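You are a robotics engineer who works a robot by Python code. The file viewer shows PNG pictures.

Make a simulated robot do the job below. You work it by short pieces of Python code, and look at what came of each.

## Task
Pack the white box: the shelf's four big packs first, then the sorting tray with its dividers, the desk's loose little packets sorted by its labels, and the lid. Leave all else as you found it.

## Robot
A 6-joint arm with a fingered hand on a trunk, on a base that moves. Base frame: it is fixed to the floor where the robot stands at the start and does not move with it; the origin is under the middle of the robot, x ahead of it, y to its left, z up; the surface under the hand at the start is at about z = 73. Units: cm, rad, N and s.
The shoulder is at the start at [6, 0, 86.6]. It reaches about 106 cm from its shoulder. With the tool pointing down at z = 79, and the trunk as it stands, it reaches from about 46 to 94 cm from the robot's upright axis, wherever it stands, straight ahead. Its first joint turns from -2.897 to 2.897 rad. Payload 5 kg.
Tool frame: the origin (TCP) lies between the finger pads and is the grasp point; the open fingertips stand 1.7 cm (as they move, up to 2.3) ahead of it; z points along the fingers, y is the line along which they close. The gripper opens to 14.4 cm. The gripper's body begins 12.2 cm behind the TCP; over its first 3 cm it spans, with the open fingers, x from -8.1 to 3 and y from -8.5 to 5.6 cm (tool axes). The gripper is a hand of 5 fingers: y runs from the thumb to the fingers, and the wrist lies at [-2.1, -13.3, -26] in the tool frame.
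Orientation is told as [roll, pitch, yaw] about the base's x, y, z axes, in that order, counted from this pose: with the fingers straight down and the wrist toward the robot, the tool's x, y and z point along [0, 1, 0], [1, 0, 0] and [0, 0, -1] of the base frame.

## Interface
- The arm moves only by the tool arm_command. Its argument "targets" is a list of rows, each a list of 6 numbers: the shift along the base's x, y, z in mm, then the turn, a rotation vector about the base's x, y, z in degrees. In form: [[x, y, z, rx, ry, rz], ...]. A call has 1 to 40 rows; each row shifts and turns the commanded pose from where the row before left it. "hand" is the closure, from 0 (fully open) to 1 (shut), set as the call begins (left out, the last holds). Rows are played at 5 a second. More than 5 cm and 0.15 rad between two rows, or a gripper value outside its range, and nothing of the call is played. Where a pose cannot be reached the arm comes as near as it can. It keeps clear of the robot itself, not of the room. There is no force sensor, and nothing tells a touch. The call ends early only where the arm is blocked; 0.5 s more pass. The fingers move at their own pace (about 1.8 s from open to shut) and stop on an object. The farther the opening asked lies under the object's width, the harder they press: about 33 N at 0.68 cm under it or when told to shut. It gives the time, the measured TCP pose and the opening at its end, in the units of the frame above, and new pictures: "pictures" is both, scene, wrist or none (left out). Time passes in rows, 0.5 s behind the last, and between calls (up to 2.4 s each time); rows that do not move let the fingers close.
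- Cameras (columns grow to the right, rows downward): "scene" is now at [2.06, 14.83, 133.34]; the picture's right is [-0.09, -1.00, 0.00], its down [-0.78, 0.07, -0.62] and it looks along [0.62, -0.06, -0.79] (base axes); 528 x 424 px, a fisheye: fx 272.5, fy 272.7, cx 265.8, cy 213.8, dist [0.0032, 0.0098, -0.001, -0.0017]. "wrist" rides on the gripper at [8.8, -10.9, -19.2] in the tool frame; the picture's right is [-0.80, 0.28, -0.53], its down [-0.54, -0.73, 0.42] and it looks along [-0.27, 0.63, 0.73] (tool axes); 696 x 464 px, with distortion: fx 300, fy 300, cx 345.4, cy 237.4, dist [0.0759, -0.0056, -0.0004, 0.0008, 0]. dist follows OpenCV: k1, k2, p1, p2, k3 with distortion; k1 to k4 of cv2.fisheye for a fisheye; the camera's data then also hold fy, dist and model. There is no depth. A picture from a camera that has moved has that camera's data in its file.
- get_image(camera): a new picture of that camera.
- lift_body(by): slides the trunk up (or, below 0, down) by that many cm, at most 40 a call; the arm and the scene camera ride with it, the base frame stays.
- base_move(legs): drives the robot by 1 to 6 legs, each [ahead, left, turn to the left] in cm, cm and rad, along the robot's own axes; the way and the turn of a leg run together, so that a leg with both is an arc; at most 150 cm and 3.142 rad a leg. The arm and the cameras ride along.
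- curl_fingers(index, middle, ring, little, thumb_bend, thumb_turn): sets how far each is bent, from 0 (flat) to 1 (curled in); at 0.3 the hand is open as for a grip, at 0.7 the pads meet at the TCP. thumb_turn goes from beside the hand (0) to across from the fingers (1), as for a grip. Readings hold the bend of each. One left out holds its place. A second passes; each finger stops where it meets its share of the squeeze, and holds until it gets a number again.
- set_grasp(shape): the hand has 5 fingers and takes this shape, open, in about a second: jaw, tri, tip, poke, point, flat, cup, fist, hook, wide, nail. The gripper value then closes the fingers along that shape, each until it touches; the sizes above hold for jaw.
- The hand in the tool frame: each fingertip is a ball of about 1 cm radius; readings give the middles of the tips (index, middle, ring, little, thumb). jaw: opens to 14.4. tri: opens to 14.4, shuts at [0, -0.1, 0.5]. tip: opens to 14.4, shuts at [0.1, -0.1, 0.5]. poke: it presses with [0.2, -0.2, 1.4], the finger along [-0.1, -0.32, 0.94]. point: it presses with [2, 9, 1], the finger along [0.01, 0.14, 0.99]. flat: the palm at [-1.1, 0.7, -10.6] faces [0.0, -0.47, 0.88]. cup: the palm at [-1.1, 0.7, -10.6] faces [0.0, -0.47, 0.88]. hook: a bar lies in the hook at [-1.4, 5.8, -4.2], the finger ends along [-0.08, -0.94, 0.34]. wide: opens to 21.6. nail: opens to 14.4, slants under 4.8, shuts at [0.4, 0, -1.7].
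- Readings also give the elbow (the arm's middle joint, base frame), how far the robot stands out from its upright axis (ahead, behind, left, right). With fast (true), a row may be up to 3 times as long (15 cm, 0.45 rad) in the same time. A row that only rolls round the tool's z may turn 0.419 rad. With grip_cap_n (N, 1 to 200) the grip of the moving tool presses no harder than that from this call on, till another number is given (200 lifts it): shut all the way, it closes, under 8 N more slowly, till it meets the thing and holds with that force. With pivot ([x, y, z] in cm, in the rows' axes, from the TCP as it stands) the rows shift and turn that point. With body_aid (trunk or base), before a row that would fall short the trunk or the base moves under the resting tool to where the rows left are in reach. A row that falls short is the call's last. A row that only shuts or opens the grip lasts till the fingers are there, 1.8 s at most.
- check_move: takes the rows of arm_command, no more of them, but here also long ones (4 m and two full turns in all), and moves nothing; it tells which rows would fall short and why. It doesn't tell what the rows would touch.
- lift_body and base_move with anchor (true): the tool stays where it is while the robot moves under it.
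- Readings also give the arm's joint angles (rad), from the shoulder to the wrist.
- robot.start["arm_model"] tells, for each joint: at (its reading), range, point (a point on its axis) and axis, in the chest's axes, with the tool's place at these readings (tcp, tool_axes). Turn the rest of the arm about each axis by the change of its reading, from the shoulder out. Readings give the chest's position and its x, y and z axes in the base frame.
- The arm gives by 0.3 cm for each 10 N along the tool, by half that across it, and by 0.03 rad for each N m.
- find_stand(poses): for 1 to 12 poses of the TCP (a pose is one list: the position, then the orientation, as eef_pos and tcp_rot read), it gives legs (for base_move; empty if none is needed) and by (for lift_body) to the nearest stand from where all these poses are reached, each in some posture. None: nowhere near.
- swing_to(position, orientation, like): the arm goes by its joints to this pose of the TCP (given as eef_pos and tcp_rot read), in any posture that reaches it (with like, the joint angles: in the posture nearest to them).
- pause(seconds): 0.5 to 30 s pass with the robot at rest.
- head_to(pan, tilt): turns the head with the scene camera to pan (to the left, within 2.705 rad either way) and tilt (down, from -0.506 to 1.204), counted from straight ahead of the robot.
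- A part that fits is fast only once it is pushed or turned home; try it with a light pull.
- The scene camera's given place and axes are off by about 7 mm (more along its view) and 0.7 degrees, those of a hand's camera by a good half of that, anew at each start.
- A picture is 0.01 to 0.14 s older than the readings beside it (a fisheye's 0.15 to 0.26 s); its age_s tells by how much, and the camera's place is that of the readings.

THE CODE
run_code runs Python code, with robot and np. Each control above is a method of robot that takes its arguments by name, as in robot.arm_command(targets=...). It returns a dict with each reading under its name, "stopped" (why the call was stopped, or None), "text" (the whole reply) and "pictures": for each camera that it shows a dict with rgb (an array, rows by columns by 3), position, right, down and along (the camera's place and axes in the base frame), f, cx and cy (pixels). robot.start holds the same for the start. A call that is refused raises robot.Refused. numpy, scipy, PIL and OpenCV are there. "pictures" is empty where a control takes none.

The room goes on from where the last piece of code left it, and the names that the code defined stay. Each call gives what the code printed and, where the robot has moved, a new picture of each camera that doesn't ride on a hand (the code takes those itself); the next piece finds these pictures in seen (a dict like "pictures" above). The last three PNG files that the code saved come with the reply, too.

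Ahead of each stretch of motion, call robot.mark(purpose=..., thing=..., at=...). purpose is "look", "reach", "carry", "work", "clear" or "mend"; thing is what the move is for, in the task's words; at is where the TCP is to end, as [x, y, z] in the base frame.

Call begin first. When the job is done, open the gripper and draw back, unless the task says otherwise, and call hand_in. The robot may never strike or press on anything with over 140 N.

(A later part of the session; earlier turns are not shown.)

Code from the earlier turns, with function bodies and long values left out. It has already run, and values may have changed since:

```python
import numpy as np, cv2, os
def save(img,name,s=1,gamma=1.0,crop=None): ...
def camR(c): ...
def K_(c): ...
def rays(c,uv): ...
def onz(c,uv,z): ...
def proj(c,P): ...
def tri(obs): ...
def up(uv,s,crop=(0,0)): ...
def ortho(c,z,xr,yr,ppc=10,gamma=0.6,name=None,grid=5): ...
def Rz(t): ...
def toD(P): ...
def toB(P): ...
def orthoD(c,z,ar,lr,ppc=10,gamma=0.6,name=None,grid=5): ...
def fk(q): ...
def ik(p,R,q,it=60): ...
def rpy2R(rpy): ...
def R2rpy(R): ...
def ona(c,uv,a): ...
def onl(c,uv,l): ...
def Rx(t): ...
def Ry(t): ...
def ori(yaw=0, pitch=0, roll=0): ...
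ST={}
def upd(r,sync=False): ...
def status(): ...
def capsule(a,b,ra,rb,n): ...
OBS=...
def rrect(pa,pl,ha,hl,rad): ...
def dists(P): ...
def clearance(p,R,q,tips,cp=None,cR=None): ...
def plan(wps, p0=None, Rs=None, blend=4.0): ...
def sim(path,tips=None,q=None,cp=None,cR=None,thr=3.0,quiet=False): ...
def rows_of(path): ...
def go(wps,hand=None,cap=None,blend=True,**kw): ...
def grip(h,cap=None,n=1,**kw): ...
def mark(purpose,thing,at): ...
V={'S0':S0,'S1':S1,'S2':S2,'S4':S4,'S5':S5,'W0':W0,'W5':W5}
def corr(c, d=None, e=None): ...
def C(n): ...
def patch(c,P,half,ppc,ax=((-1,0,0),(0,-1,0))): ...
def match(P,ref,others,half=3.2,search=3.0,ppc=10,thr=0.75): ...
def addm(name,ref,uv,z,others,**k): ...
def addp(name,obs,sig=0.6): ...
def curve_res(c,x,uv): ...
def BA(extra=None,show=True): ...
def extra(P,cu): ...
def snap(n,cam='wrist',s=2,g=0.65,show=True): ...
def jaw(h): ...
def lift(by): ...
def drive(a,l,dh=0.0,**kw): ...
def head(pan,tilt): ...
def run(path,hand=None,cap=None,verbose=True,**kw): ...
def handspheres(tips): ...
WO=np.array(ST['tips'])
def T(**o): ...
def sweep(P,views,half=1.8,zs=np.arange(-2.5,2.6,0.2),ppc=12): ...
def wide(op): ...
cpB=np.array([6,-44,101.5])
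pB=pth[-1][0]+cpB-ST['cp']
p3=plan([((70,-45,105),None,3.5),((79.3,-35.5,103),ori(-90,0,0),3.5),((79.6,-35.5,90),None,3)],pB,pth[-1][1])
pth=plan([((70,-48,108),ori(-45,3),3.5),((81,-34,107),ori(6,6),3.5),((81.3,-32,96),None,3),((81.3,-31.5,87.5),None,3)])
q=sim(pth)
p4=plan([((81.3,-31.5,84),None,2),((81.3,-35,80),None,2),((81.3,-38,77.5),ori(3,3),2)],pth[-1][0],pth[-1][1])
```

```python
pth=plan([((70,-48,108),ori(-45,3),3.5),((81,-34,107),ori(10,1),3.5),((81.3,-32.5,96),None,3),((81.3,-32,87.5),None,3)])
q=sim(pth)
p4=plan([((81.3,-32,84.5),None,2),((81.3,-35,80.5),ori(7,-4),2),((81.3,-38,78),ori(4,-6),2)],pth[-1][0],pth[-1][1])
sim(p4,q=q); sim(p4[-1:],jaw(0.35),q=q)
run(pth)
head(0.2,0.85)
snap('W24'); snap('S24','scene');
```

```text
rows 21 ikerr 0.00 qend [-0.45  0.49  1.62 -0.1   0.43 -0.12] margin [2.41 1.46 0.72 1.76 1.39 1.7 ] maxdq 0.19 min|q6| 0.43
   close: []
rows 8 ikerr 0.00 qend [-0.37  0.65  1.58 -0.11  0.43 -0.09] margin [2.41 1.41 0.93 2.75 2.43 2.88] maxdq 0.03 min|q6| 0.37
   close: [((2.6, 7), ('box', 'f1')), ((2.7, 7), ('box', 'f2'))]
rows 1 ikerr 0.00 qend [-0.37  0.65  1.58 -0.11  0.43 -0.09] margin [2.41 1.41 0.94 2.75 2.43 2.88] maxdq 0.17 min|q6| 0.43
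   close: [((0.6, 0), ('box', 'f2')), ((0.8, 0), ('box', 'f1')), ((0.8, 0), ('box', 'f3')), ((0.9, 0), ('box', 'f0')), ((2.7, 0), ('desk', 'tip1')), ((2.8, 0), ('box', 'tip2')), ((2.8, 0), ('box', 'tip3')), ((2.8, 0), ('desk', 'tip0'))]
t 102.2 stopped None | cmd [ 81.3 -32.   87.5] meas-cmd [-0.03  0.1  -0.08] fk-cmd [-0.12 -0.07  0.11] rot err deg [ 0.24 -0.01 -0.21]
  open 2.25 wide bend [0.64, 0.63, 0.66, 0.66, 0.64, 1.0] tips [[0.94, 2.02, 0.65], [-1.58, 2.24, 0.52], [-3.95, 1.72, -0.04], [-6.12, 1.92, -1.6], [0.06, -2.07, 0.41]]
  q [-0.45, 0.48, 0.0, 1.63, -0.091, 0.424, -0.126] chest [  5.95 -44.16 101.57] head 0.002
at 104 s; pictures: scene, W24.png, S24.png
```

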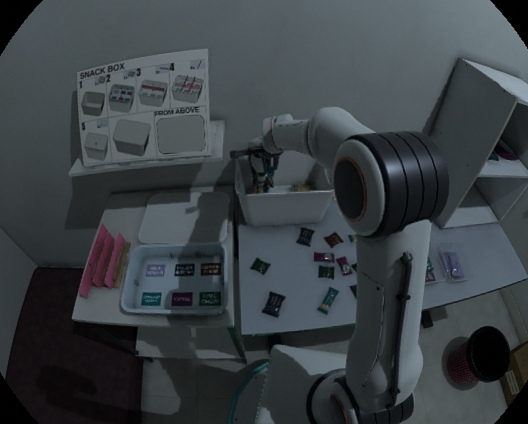

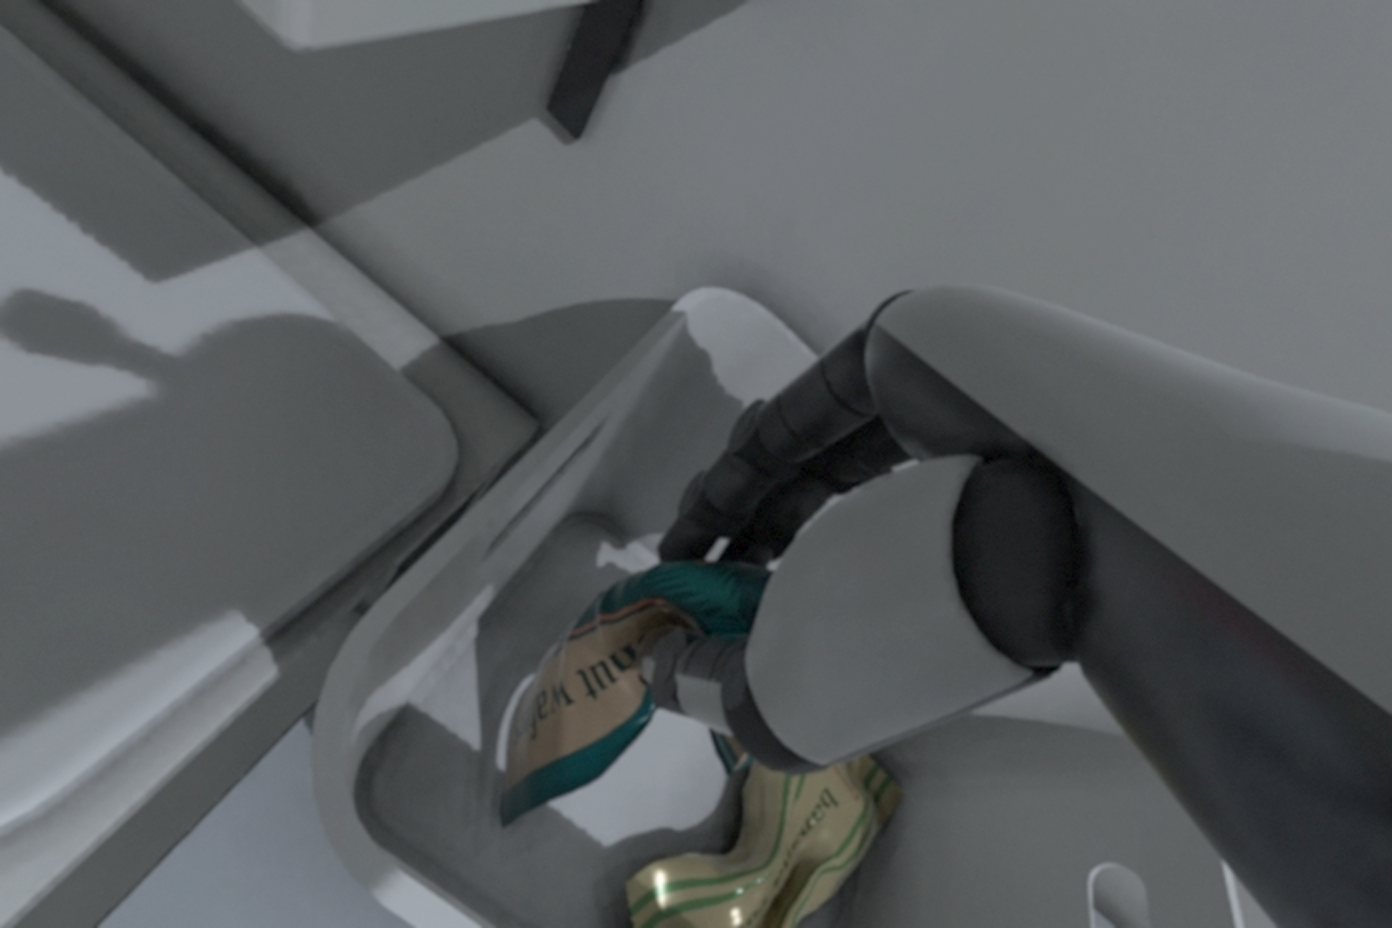

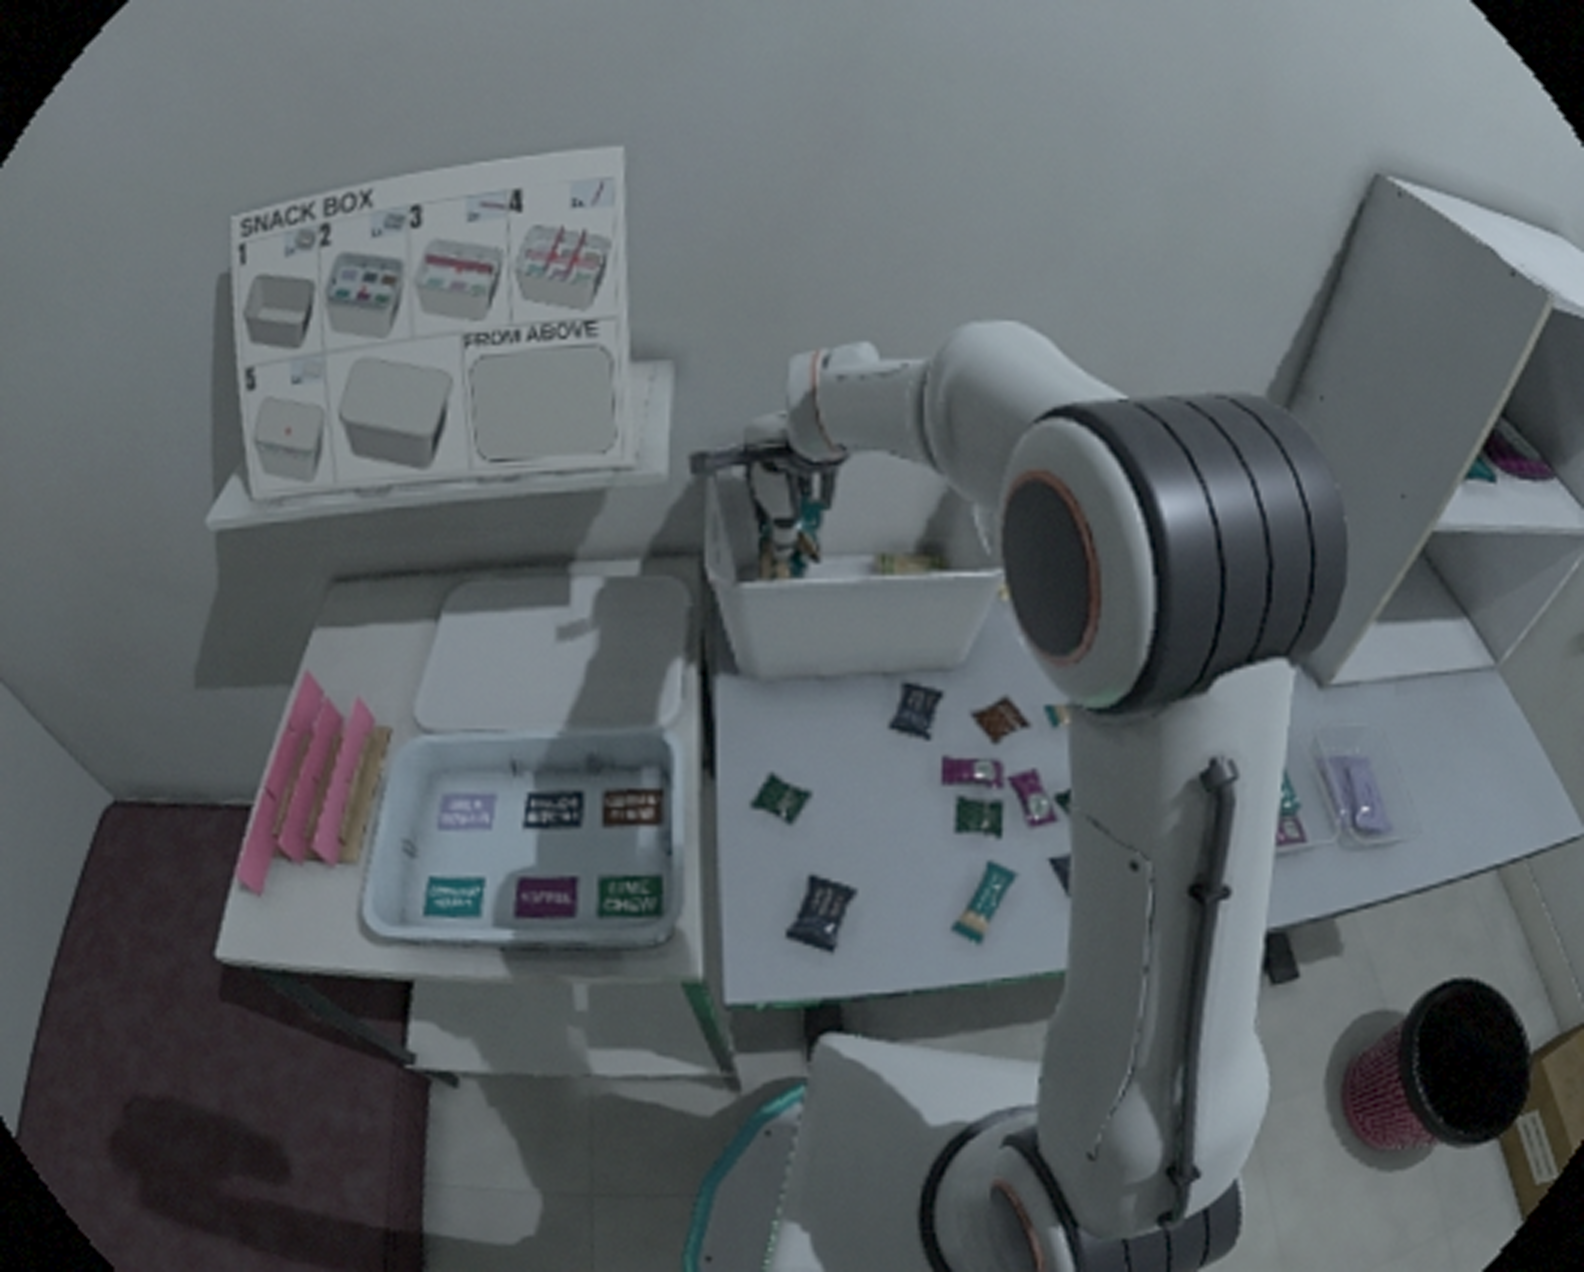

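```python
p4=plan([((81.3,-31.7,83.8),None,2),((81.3,-35,80.8),ori(7,-4),2),((81.1,-38.5,78),ori(4,-5),2)])
run(p4)
snap('W25')
mark('clear','big pack (lower coconut wafer)',(70,-50,108))
grip(0.56)
snap('W26');
```

```text
t 106.5 stopped None | cmd [ 81.1 -38.5  78. ] meas-cmd [ 0.04 -0.03  0.09] fk-cmd [-0.04 -0.08  0.23] rot err deg [ 0.04  0.11 -0.14]
  open 2.2 wide bend [0.64, 0.63, 0.66, 0.66, 0.65, 1.0] tips [[0.94, 2.02, 0.65], [-1.65, 2.23, 0.48], [-3.88, 1.82, 0.08], [-6.12, 1.92, -1.6], [-0.01, -2.14, 0.39]]
  q [-0.358, 0.634, 0.0, 1.607, -0.086, 0.394, -0.105] chest [  5.97 -44.17 101.58] head 0.002
t 107.9 stopped None | cmd [ 81.1 -38.5  78. ] meas-cmd [ 0.04 -0.03  0.05] fk-cmd [-0.04 -0.02  0.21] rot err deg [-0.07  0.05 -0.13]
  open 9.62 wide bend [0.44, 0.44, 0.44, 0.43, 0.43, 0.99] tips [[0.9, 5.61, 0.53], [-1.61, 5.77, 0.48], [-3.87, 5.79, 0.09], [-6.04, 6.11, -1.85], [-0.02, -5.86, 0.41]]
  q [-0.36, 0.634, 0.0, 1.607, -0.093, 0.394, -0.098] chest [  5.97 -44.17 101.57] head 0.002
at 108 s; pictures: scene, W25.png, W26.png
```

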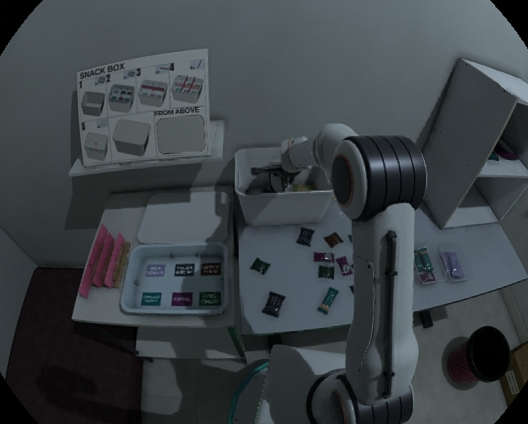

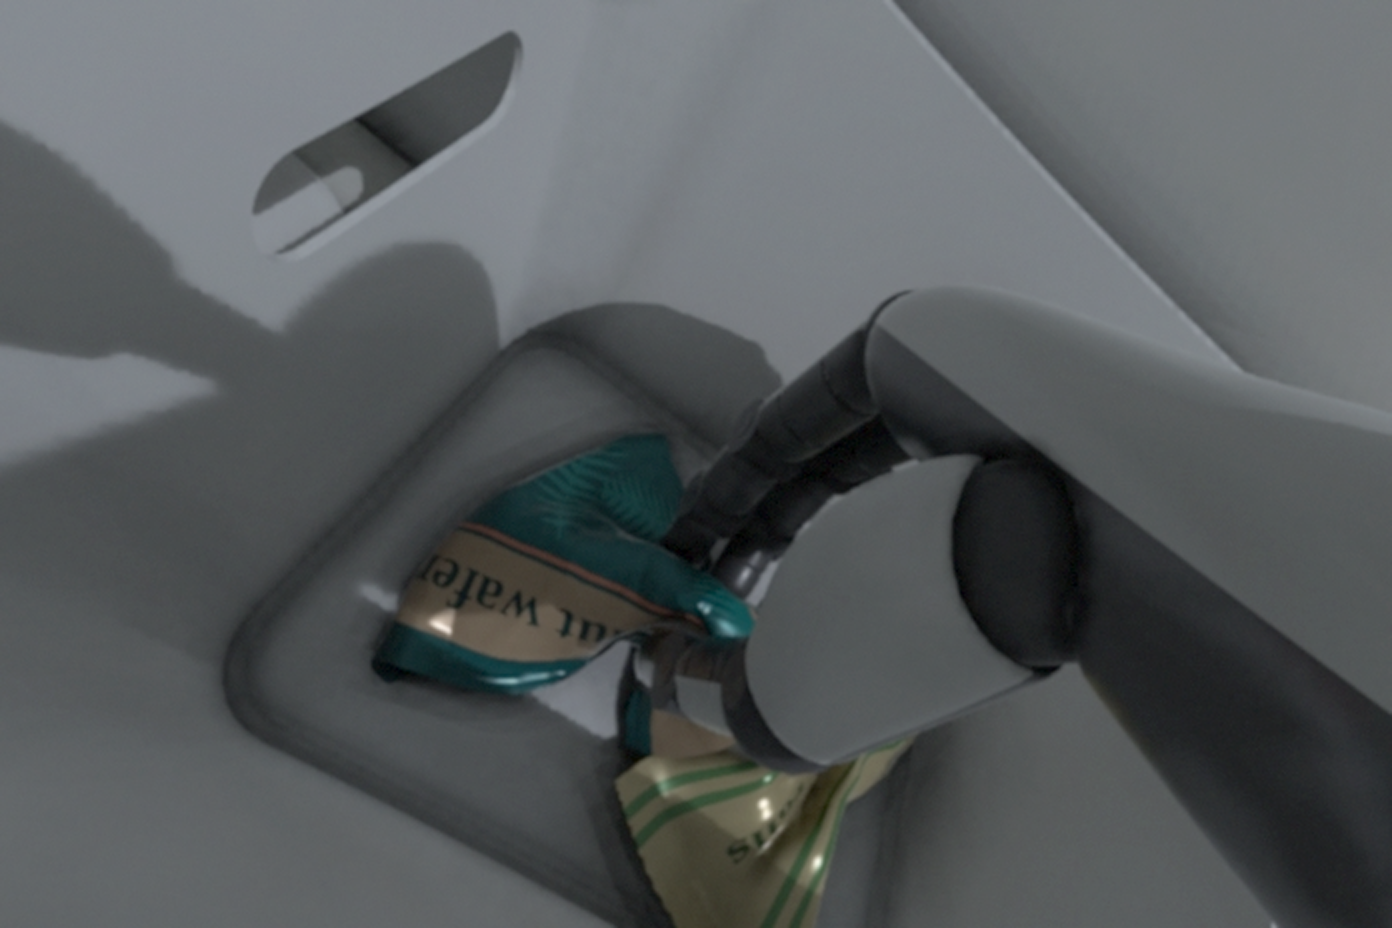

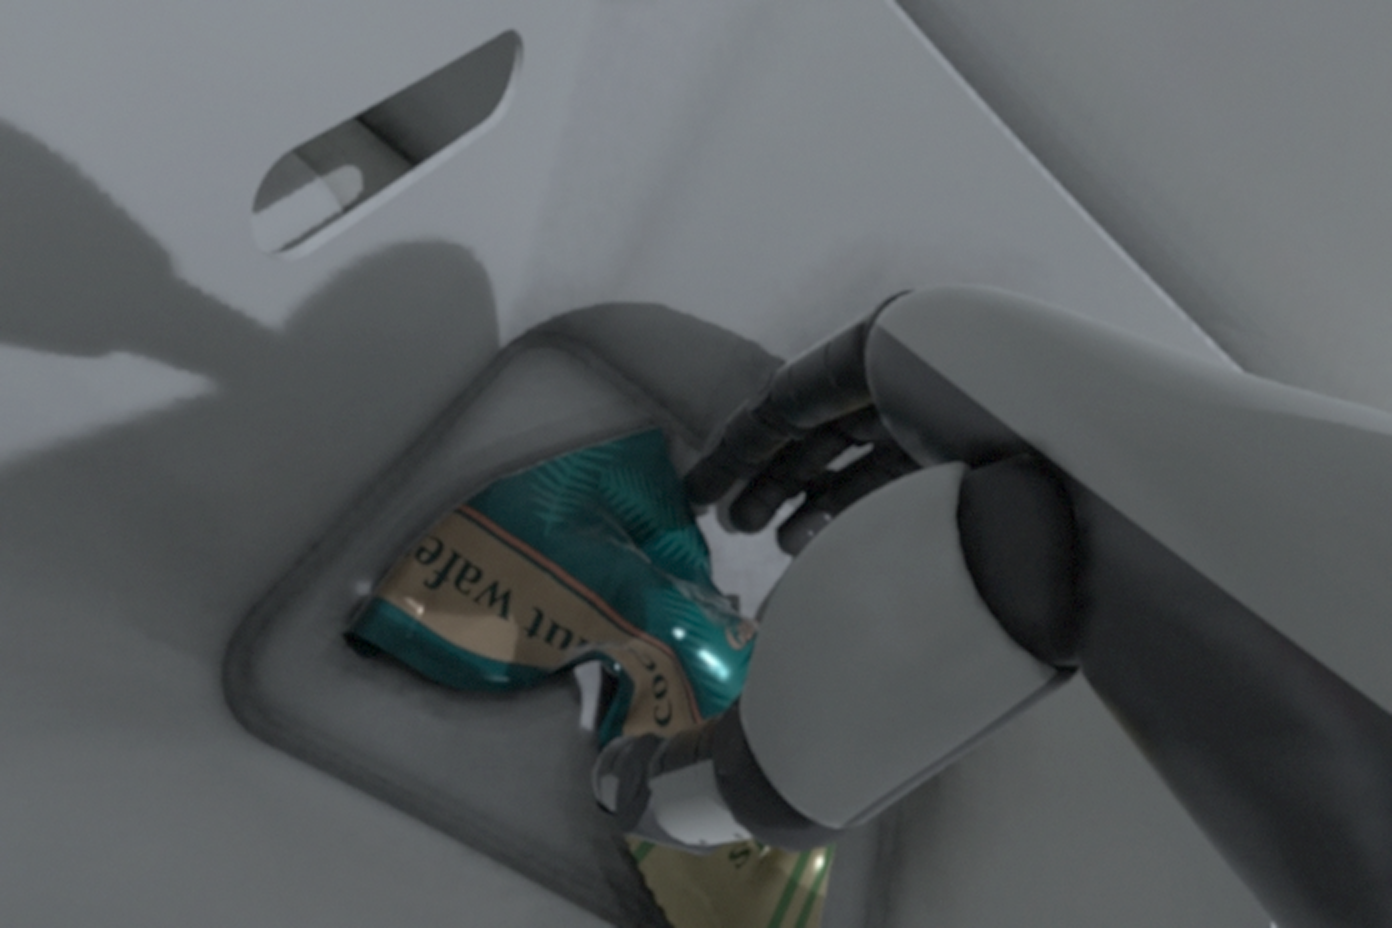

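```python
pth=plan([((80.5,-39,88),None,4),((80,-40,100),None)])
sim(pth); run(pth)
snap('W27')
mark('reach','big pack (upper coconut wafer)',(68.6,-112.3,102.2))
pth=plan([((72,-48,104),None),((56,-66,108),ori(0,2))])
q=sim(pth)
cpS=np.array([-3,-82,101.5]); pS=pth[-1][0]+cpS-ST['cp']; print(pS)
p2=plan([((49,-111,107),ori(0,8)),((56,-112.3,106),ori(0,10))],pS,pth[-1][1]); sim(p2,WO,q,cp=cpS)
run(pth)
drive(-3,-82)
head(-0.35,0.55)
pth=plan([((48.5,-110,107),ori(0,8)),((55,-112.3,106),ori(0,10))])
run(pth,hand=0.0)
snap('W28'); snap('S28','scene');
```

```text
rows 7 ikerr 0.00 qend [-0.33  0.38  1.43 -0.21  0.9  -0.27] margin [2.5  1.43 0.96 2.65 1.96 2.73] maxdq 0.11 min|q6| 0.39
   close: [((1.2, 0), ('box', 'f1')), ((1.2, 0), ('box', 'f2')), ((1.5, 0), ('box', 'f0')), ((1.6, 0), ('box', 'f3')), ((2.8, 0), ('box', 'tip3')), ((2.8, 0), ('box', 'tip4')), ((2.9, 0), ('box', 'th'))]
t 111.2 stopped None | cmd [ 80. -40. 100.] meas-cmd [-0.07 -0.    0.03] fk-cmd [-0.07 -0.18  0.08] rot err deg [-0.06 -0.01 -0.24]
  open 9.63 wide bend [0.44, 0.44, 0.44, 0.43, 0.43, 0.99] tips [[0.9, 5.61, 0.53], [-1.61, 5.77, 0.48], [-3.87, 5.79, 0.09], [-6.04, 6.11, -1.85], [-0.02, -5.86, 0.41]]
  q [-0.333, 0.377, 0.0, 1.431, -0.216, 0.902, -0.267] chest [  5.95 -44.18 101.57] head 0.002
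rows 10 ikerr 0.00 qend [ 0.35 -0.21  1.96  0.23  1.03 -1.14] margin [2.51 1.25 0.6  2.63 1.83 1.86] maxdq 0.14 min|q6| 0.90
   close: []
[  47.05 -103.82  107.93]
rows 6 ikerr 0.00 qend [ 0.43  0.07  1.77  0.52  0.9  -1.36] margin [2.4  1.25 0.6  2.34 1.83 1.62] maxdq 0.09 min|q6| 0.90
   close: []
t 114.3 stopped None | cmd [ 56. -66. 108.] meas-cmd [-0.11  0.16  0.05] fk-cmd [-0.19  0.07  0.04] rot err deg [ 0.06 -0.01 -0.01]
  open 9.63 wide bend [0.44, 0.44, 0.44, 0.43, 0.43, 0.99] tips [[0.9, 5.61, 0.53], [-1.61, 5.77, 0.48], [-3.87, 5.79, 0.09], [-6.04, 6.11, -1.85], [-0.02, -5.86, 0.41]]
  q [0.351, -0.215, 0.0, 1.963, 0.232, 1.03, -1.138] chest [  5.79 -44.13 101.51] head 0.002
t 116.8 stopped None | cmd [  47.03 -103.85  107.95] meas-cmd [ 0.06 -0.05 -0.1 ] fk-cmd [-0.06  0.05  0.1 ] rot err deg [ 0.01 -0.03  0.04]
  open 9.63 wide bend [0.44, 0.44, 0.44, 0.43, 0.43, 0.99] tips [[0.9, 5.61, 0.53], [-1.61, 5.77, 0.48], [-3.87, 5.79, 0.09], [-6.04, 6.11, -1.85], [-0.02, -5.86, 0.41]]
  q [0.351, -0.215, 0.0, 1.965, 0.232, 1.028, -1.136] chest [ -2.96 -81.84 101.61] head -0.001
t 119.7 stopped None | cmd [  55.  -112.3  106. ] meas-cmd [ 0.01 -0.02  0.04] fk-cmd [0.11 0.12 0.15] rot err deg [ 0.28 -0.03  0.21]
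  open 21.24 wide bend [0.16, 0.17, 0.14, 0.01, 0.0, 1.0] tips [[0.77, 11.29, -2.11], [-1.59, 11.37, -2.13], [-3.88, 11.52, -2.6], [-6.41, 10.73, -5.11], [-0.16, -11.81, -2.25]]
  q [0.438, 0.056, 0.0, 1.787, 0.524, 0.918, -1.386] chest [ -2.95 -81.9  101.6 ] head -0.001
at 120 s; pictures: scene, W27.png, W28.png, S28.png
```

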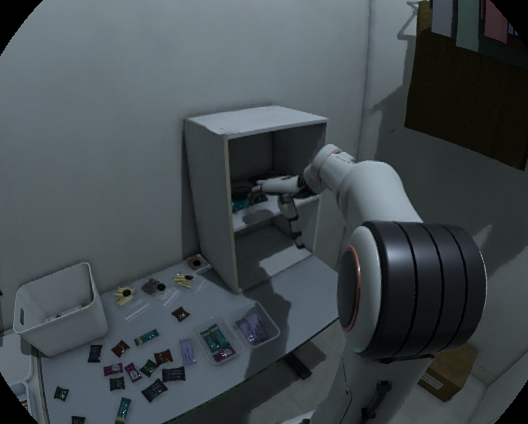

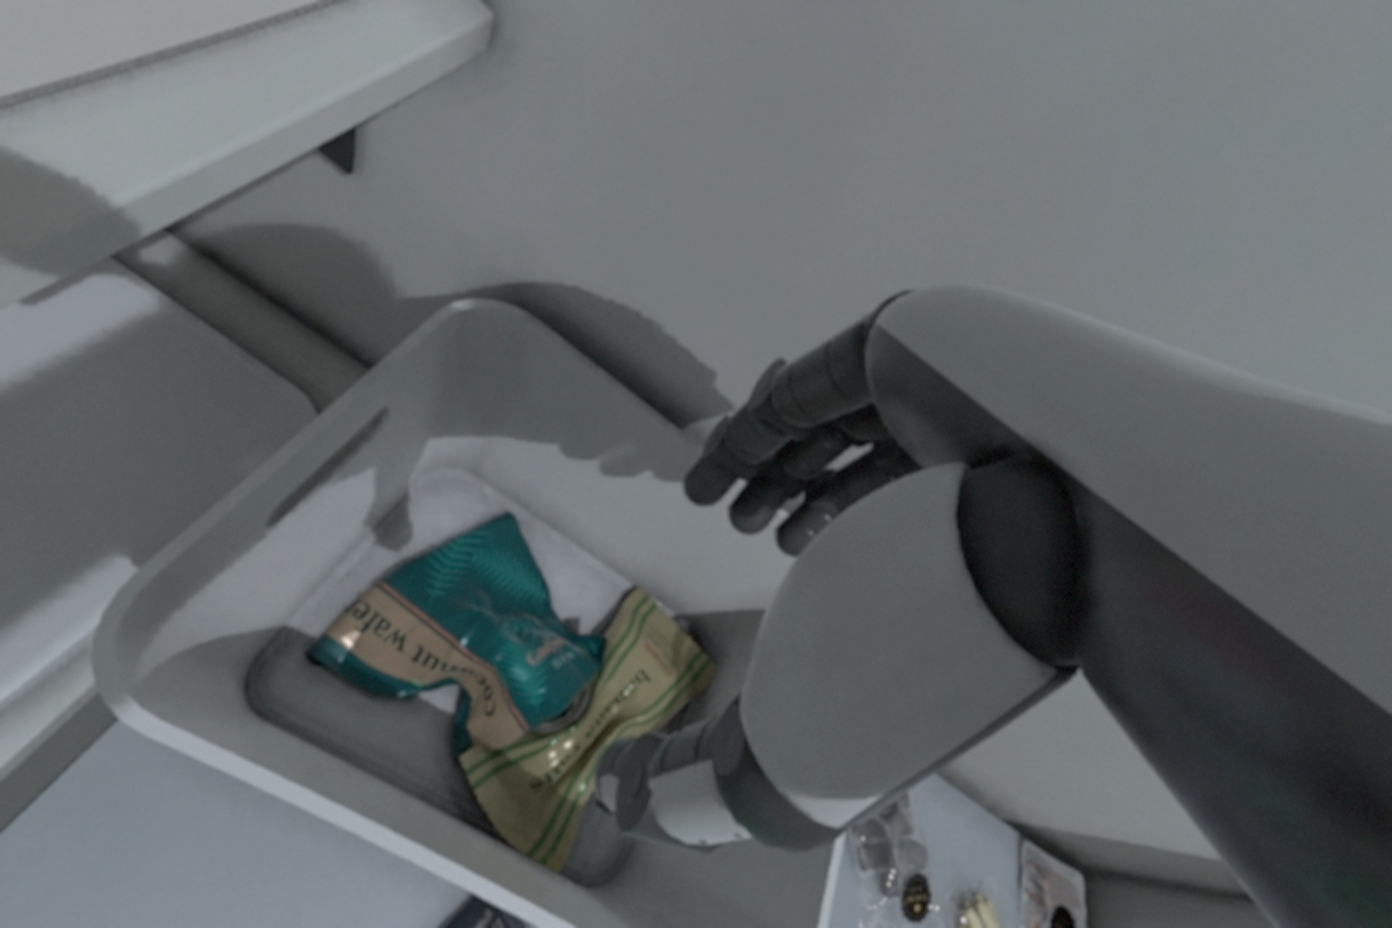

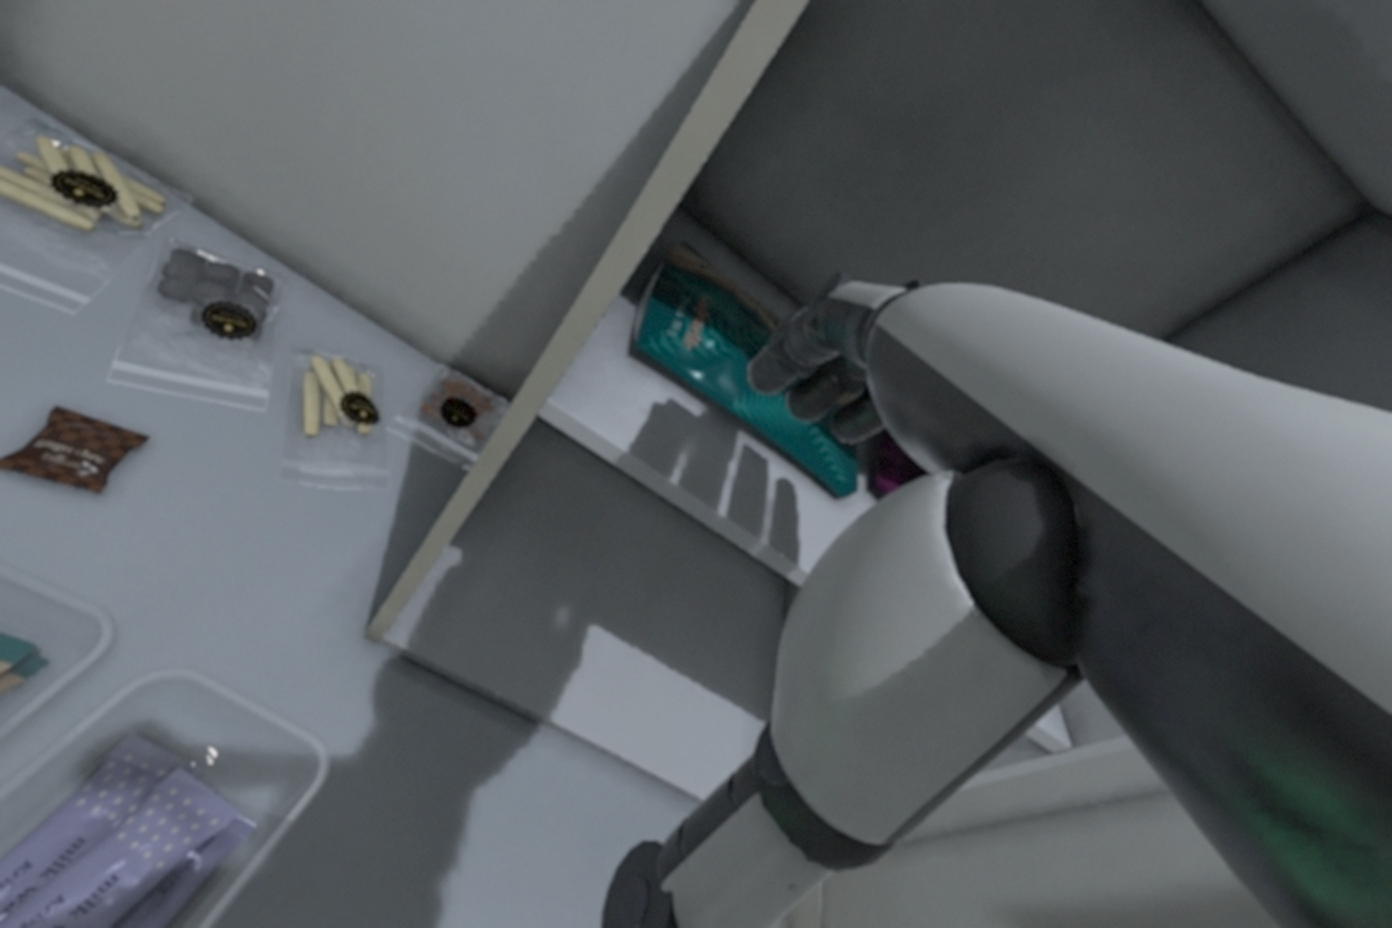

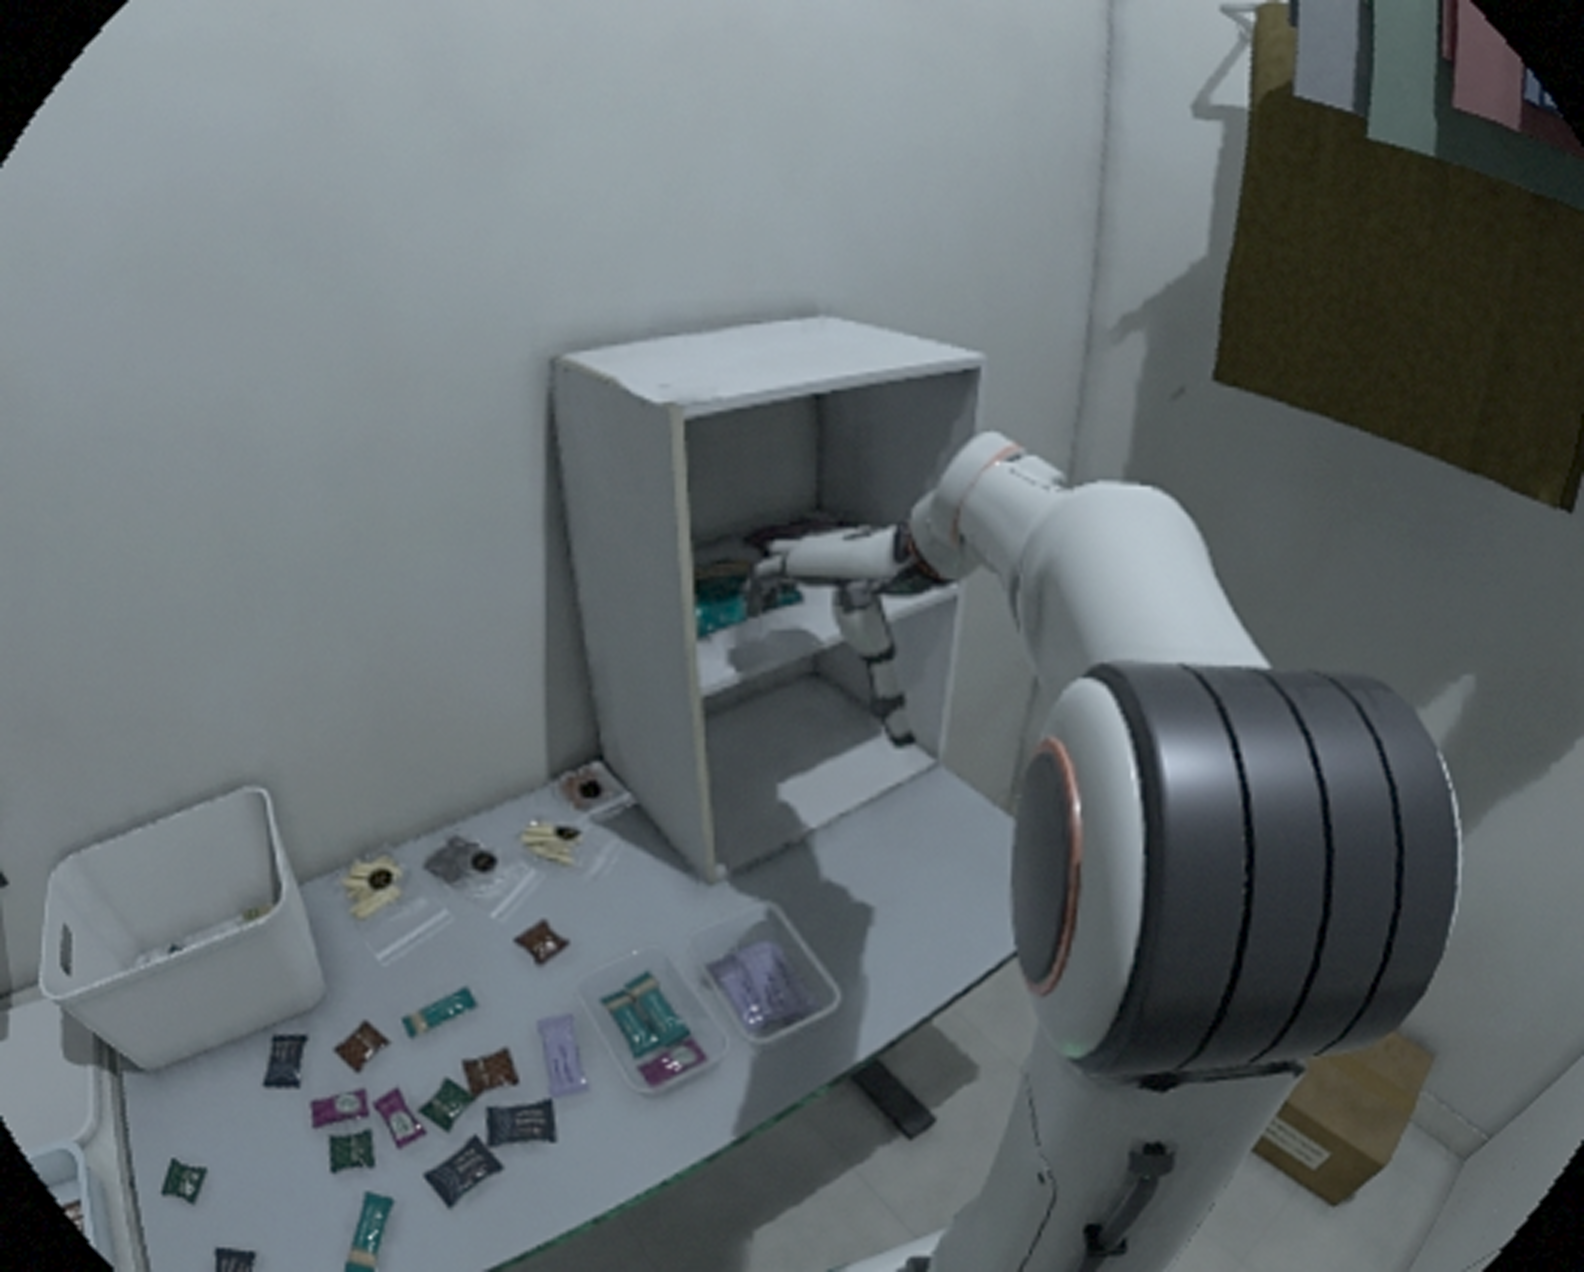

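```python
def onplane(c,uv,ax,val):
    d=rays(c,uv); p=np.array(c['position']); t=(val-p[ax])/d[:,ax]; return p+d*t[:,None]
print(onplane(C('W28'),up([(548,402),(808,575),(540,417),(800,586),(1070,749),(381,637)],2),0,63.45))
print('FR',T(W28=up((857,488),2),W23=up((486,42),2)), 'mid corner',T(W28=up((1070,749),2),W23=up((703,47),2),W5=up((1064,213),2)))
ortho(C('W28'),104.3,(60,96),(-132,-100),22,gamma=0.5,grid=2,name='a.png');
```

```text
[[  63.45 -103.98  103.2 ]
 [  63.45 -120.46  103.08]
 [  63.45 -104.07  102.1 ]
 [  63.45 -120.79  102.07]
 [  63.45 -141.72  102.99]
 [  63.45 -103.73   74.05]]
FR (array([  71.  , -122.5 ,  104.29]), np.float64(5.0)) mid corner (array([  63.36, -141.31,  103.26]), np.float64(1.3))
at 120 s; pictures: a.png
```

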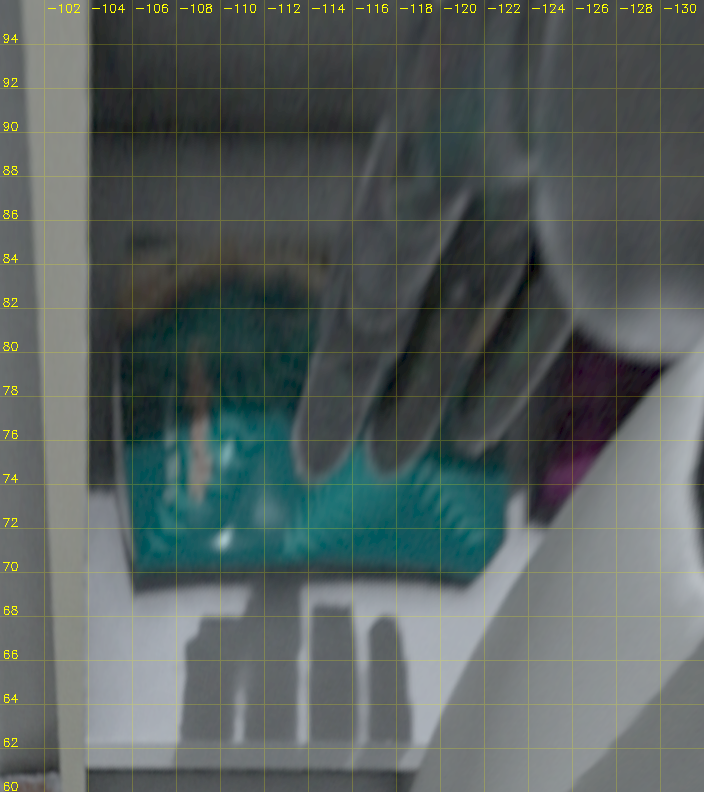

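```python
pth=plan([((67.8,-112.7,104.6),ori(0,10),4),((68.15,-112.7,102.5),ori(0,5),2)])
sim(pth,WO); run(pth,hand=0.0)
mark('work','big pack (upper coconut wafer)',(58,-113.2,102.5))
pth=plan([((58,-113.2,102.5),None,2.2)]); run(pth)
snap('W29')
ortho(C('W29'),104.3,(54,86),(-132,-100),22,gamma=0.5,grid=2,name='a.png');
```

```text
rows 7 ikerr 0.00 qend [ 0.27  0.42  1.37  0.3   0.9  -1.07] margin [2.42 1.52 0.78 2.34 1.94 1.62] maxdq 0.10 min|q6| 0.84
   close: [((1.6, 6), ('shelfM', 'tip1')), ((1.8, 6), ('shelfM', 'tip0')), ((2.2, 6), ('shelfM', 'tip2')), ((2.9, 6), ('shelfM', 'f1'))]
t 121.4 stopped None | cmd [  68.15 -112.7   102.5 ] meas-cmd [0.07 0.   0.1 ] fk-cmd [ 0.   -0.02 -0.02] rot err deg [ 0.06 -0.16  0.05]
  open 21.52 wide bend [0.13, 0.15, 0.12, 0.0, 0.0, 1.0] tips [[0.88, 11.7, -2.47], [-1.58, 11.78, -2.42], [-3.94, 11.95, -3.05], [-6.61, 11.27, -5.78], [0.05, -11.97, -2.29]]
  q [0.272, 0.415, 0.0, 1.372, 0.298, 0.908, -1.075] chest [ -2.88 -81.97 101.44] head -0.001
t 123.9 stopped None | cmd [  58.  -113.2  102.5] meas-cmd [-0.11  0.28  0.12] fk-cmd [-0.07  0.09 -0.04] rot err deg [ 0.11 -0.16  0.05]
  open 21.57 wide bend [0.14, 0.15, 0.12, 0.0, 0.0, 1.0] tips [[0.89, 11.69, -2.5], [-1.58, 11.78, -2.42], [-3.94, 11.95, -3.05], [-6.61, 11.27, -5.78], [0.05, -11.97, -2.29]]
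  q [0.386, 0.182, 0.0, 1.688, 0.415, 0.897, -1.272] chest [ -2.92 -81.96 101.44] head -0.001
at 124 s; pictures: scene, W29.png, a.png
```

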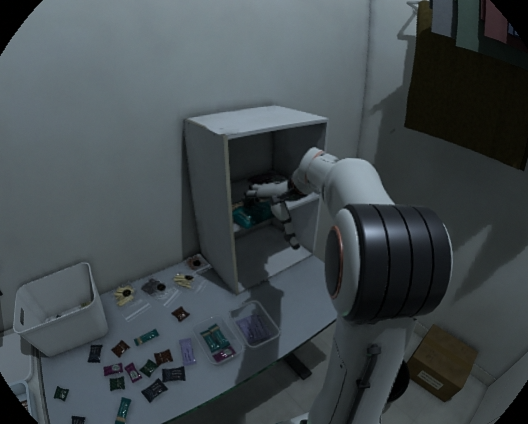

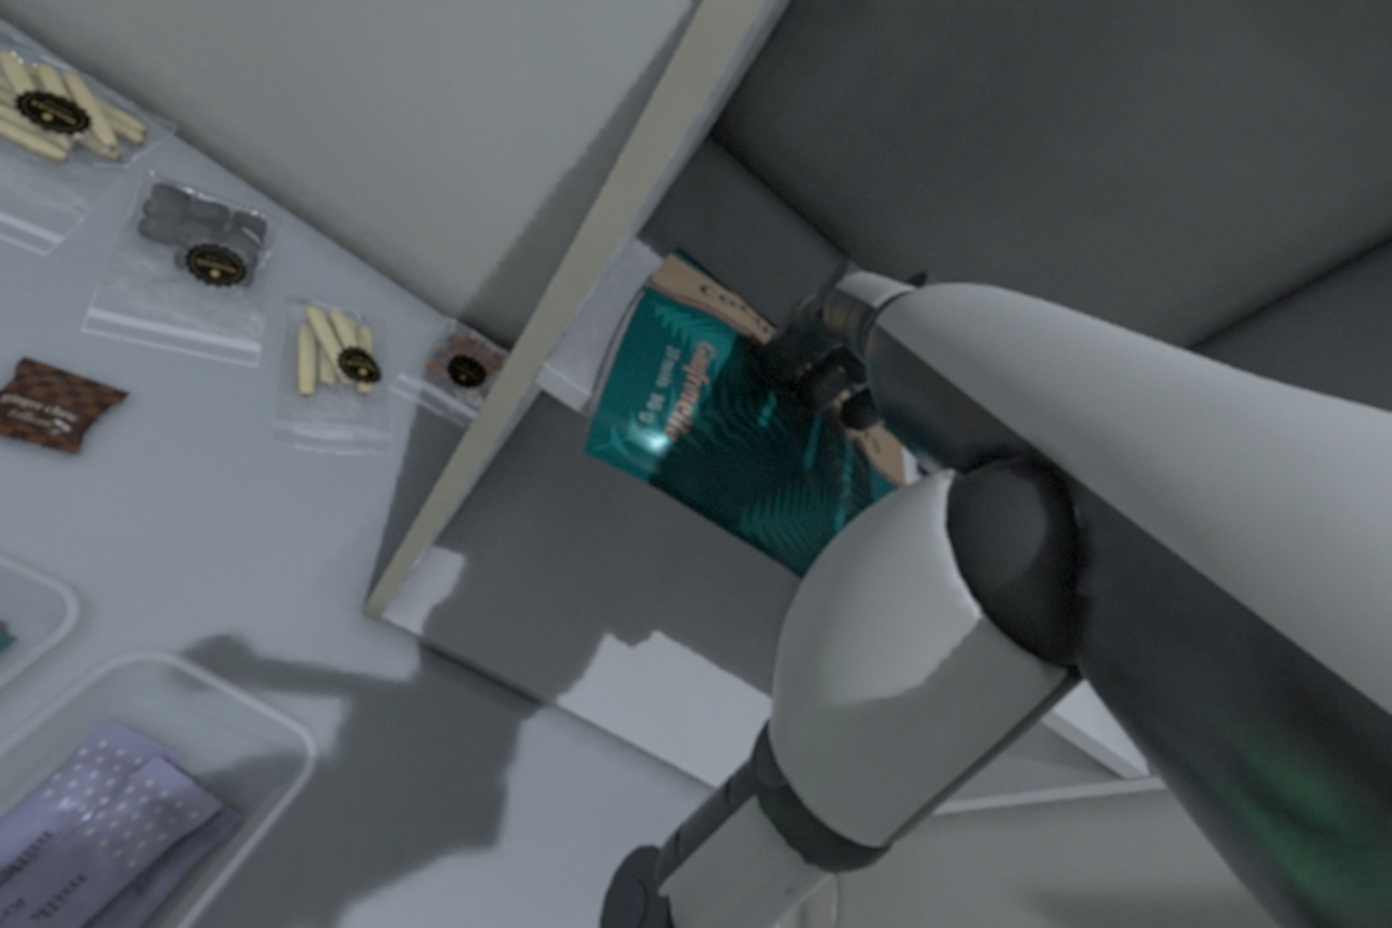

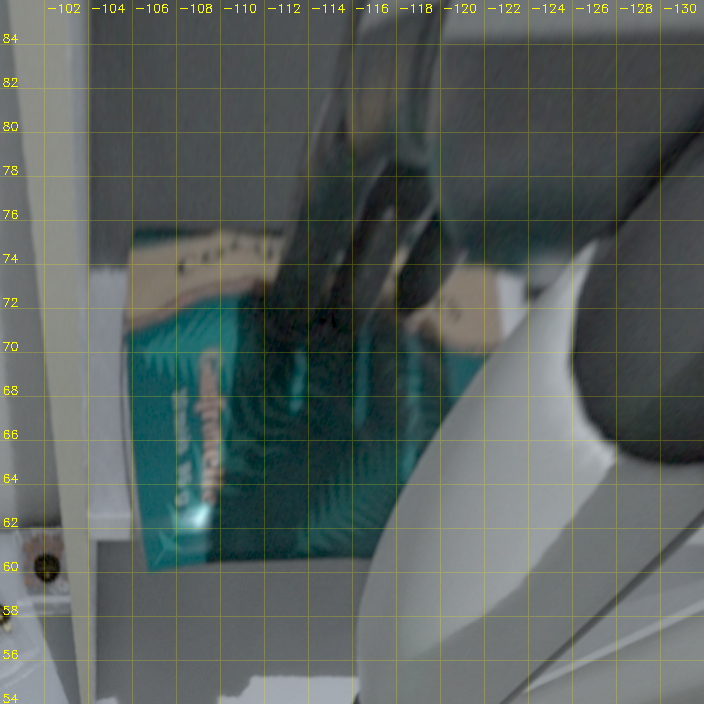

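```python
mark('reach','big pack (upper coconut wafer)',(68,-113.6,104.6))
pth=plan([((58.5,-113.3,105.6),ori(0,10),3),((67.7,-113.6,106),ori(0,9),3.5),((68,-113.6,104.4),ori(0,2.5),2)])
sim(pth,wide(17.5))
run(pth,hand=0.19,cap=12)
print(ST['pc']+ST['tips']@ST['Rc'].T)
snap('W30')
```

```text
rows 7 ikerr 0.00 qend [ 0.27  0.45  1.26  0.18  1.02 -1.03] margin [2.47 1.61 0.88 2.39 1.84 1.7 ] maxdq 0.12 min|q6| 0.89
   close: [((0.9, 0), ('shelfM', 'tip1')), ((1.0, 0), ('shelfM', 'tip0')), ((1.5, 0), ('shelfM', 'tip2')), ((2.3, 0), ('shelfM', 'f1')), ((2.4, 0), ('shelfM', 'f0')), ((2.9, 0), ('shelfM', 'f2'))]
t 126.0 stopped None | cmd [  68.  -113.6  104.4] meas-cmd [0.01 0.07 0.13] fk-cmd [-0.01  0.08 -0.08] rot err deg [ 0.06 -0.02  0.1 ]
  open 17.81 wide bend [0.25, 0.24, 0.23, 0.16, 0.0, 1.0] tips [[0.88, 9.55, -0.48], [-1.47, 9.74, -0.49], [-3.9, 9.79, -0.96], [-6.1, 9.55, -3.72], [0.04, -10.22, -0.91]]
  q [0.274, 0.447, 0.0, 1.264, 0.185, 1.026, -1.037] chest [ -2.88 -81.96 101.44] head -0.001
[[  77.52 -112.72  105.3 ]
 [  77.71 -115.07  105.31]
 [  77.74 -117.5   105.79]
 [  77.38 -119.7   108.53]
 [  57.75 -113.56  104.86]]
at 126 s; pictures: scene, W30.png
```

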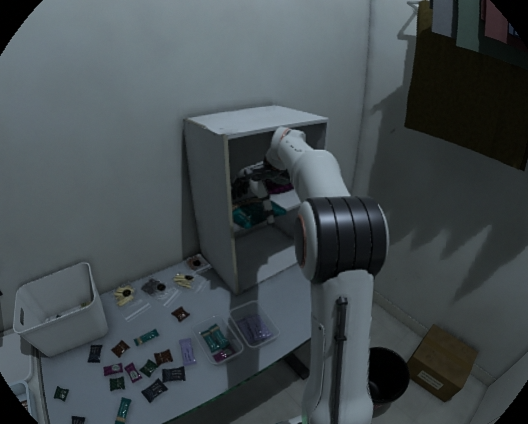

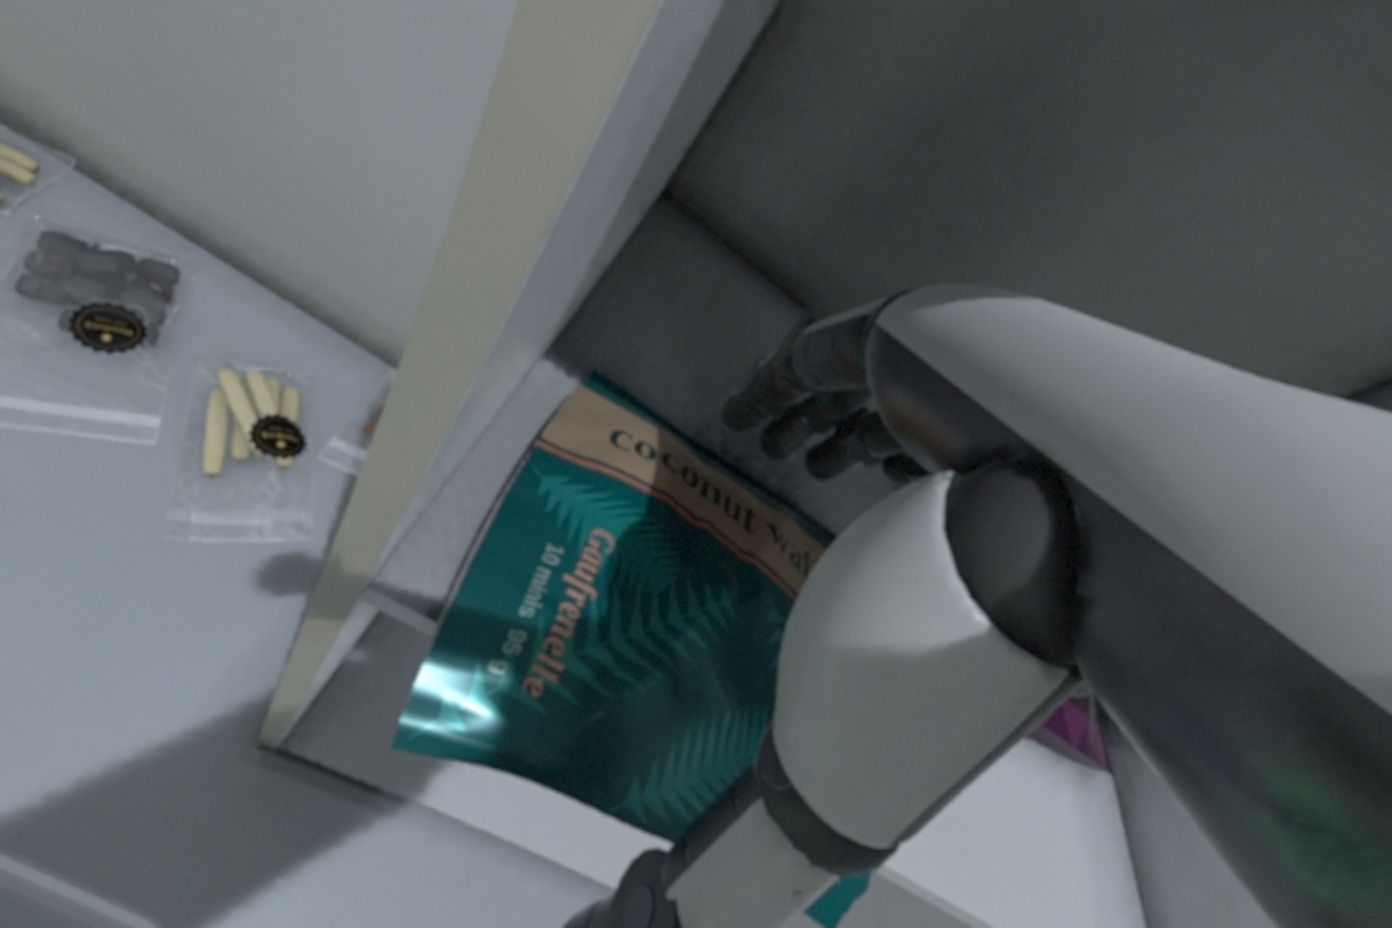

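```python
Rg=ori(0,2.5)
run([(np.array([68,-113.6,104.8]),Rg)]*9,hand=0.85,cap=12)
mark('carry','big pack (upper coconut wafer)',(81.3,-35,82))
pth=plan([((67.7,-113.8,109),None,0.9)]); sim(pth,thr=4)
run(pth)
snap('W31'); snap('S31','scene');
```

```text
t 128.3 stopped None | cmd [  68.  -113.6  104.8] meas-cmd [0.06 0.03 0.01] fk-cmd [0.07 0.1  0.1 ] rot err deg [-0.06 -0.25  0.21]
  open 6.98 wide bend [0.57, 0.57, 0.59, 0.59, 0.43, 0.99] tips [[0.83, 3.19, 0.61], [-1.54, 3.31, 0.64], [-3.87, 3.16, -0.01], [-6.03, 3.38, -1.72], [-0.02, -6.36, 0.43]]
  q [0.274, 0.443, 0.0, 1.258, 0.185, 1.03, -1.037] chest [ -2.88 -81.96 101.44] head -0.001
rows 7 ikerr 0.00 qend [ 0.28  0.44  1.16  0.11  1.15 -1.02] margin [2.58 1.61 1.12 2.68 1.72 1.96] maxdq 0.02 min|q6| 1.03
   close: [((0.2, 0), ('shelfM', 'tip1')), ((0.3, 0), ('shelfM', 'tip0')), ((0.9, 0), ('shelfM', 'tip2')), ((1.0, 0), ('shelfM', 'tip4')), ((1.4, 0), ('shelfM', 'f1')), ((1.5, 0), ('shelfM', 'f0')), ((1.6, 6), ('shelfT', 'wrist')), ((2.1, 0), ('shelfM', 'f2')), ((2.2, 0), ('shelfM', 'th')), ((2.4, 6), ('shelfT', 'palm'))]
t 130.3 stopped None | cmd [  67.7 -113.8  109. ] meas-cmd [ 0.01  0.09 -0.06] fk-cmd [-0.02  0.02 -0.12] rot err deg [-0.06 -0.14  0.1 ]
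  open 1.51 wide bend [0.7, 0.7, 0.71, 0.71, 0.6, 1.0] tips [[0.88, 0.98, 0.64], [-1.45, 0.94, 0.52], [-3.88, 0.33, 0.01], [-6.17, 0.66, -1.67], [-0.03, -3.23, 0.42]]
  q [0.281, 0.442, 0.0, 1.161, 0.119, 1.145, -1.023] chest [ -2.87 -81.97 101.43] head -0.001
at 132 s; pictures: scene, W31.png, S31.png
```

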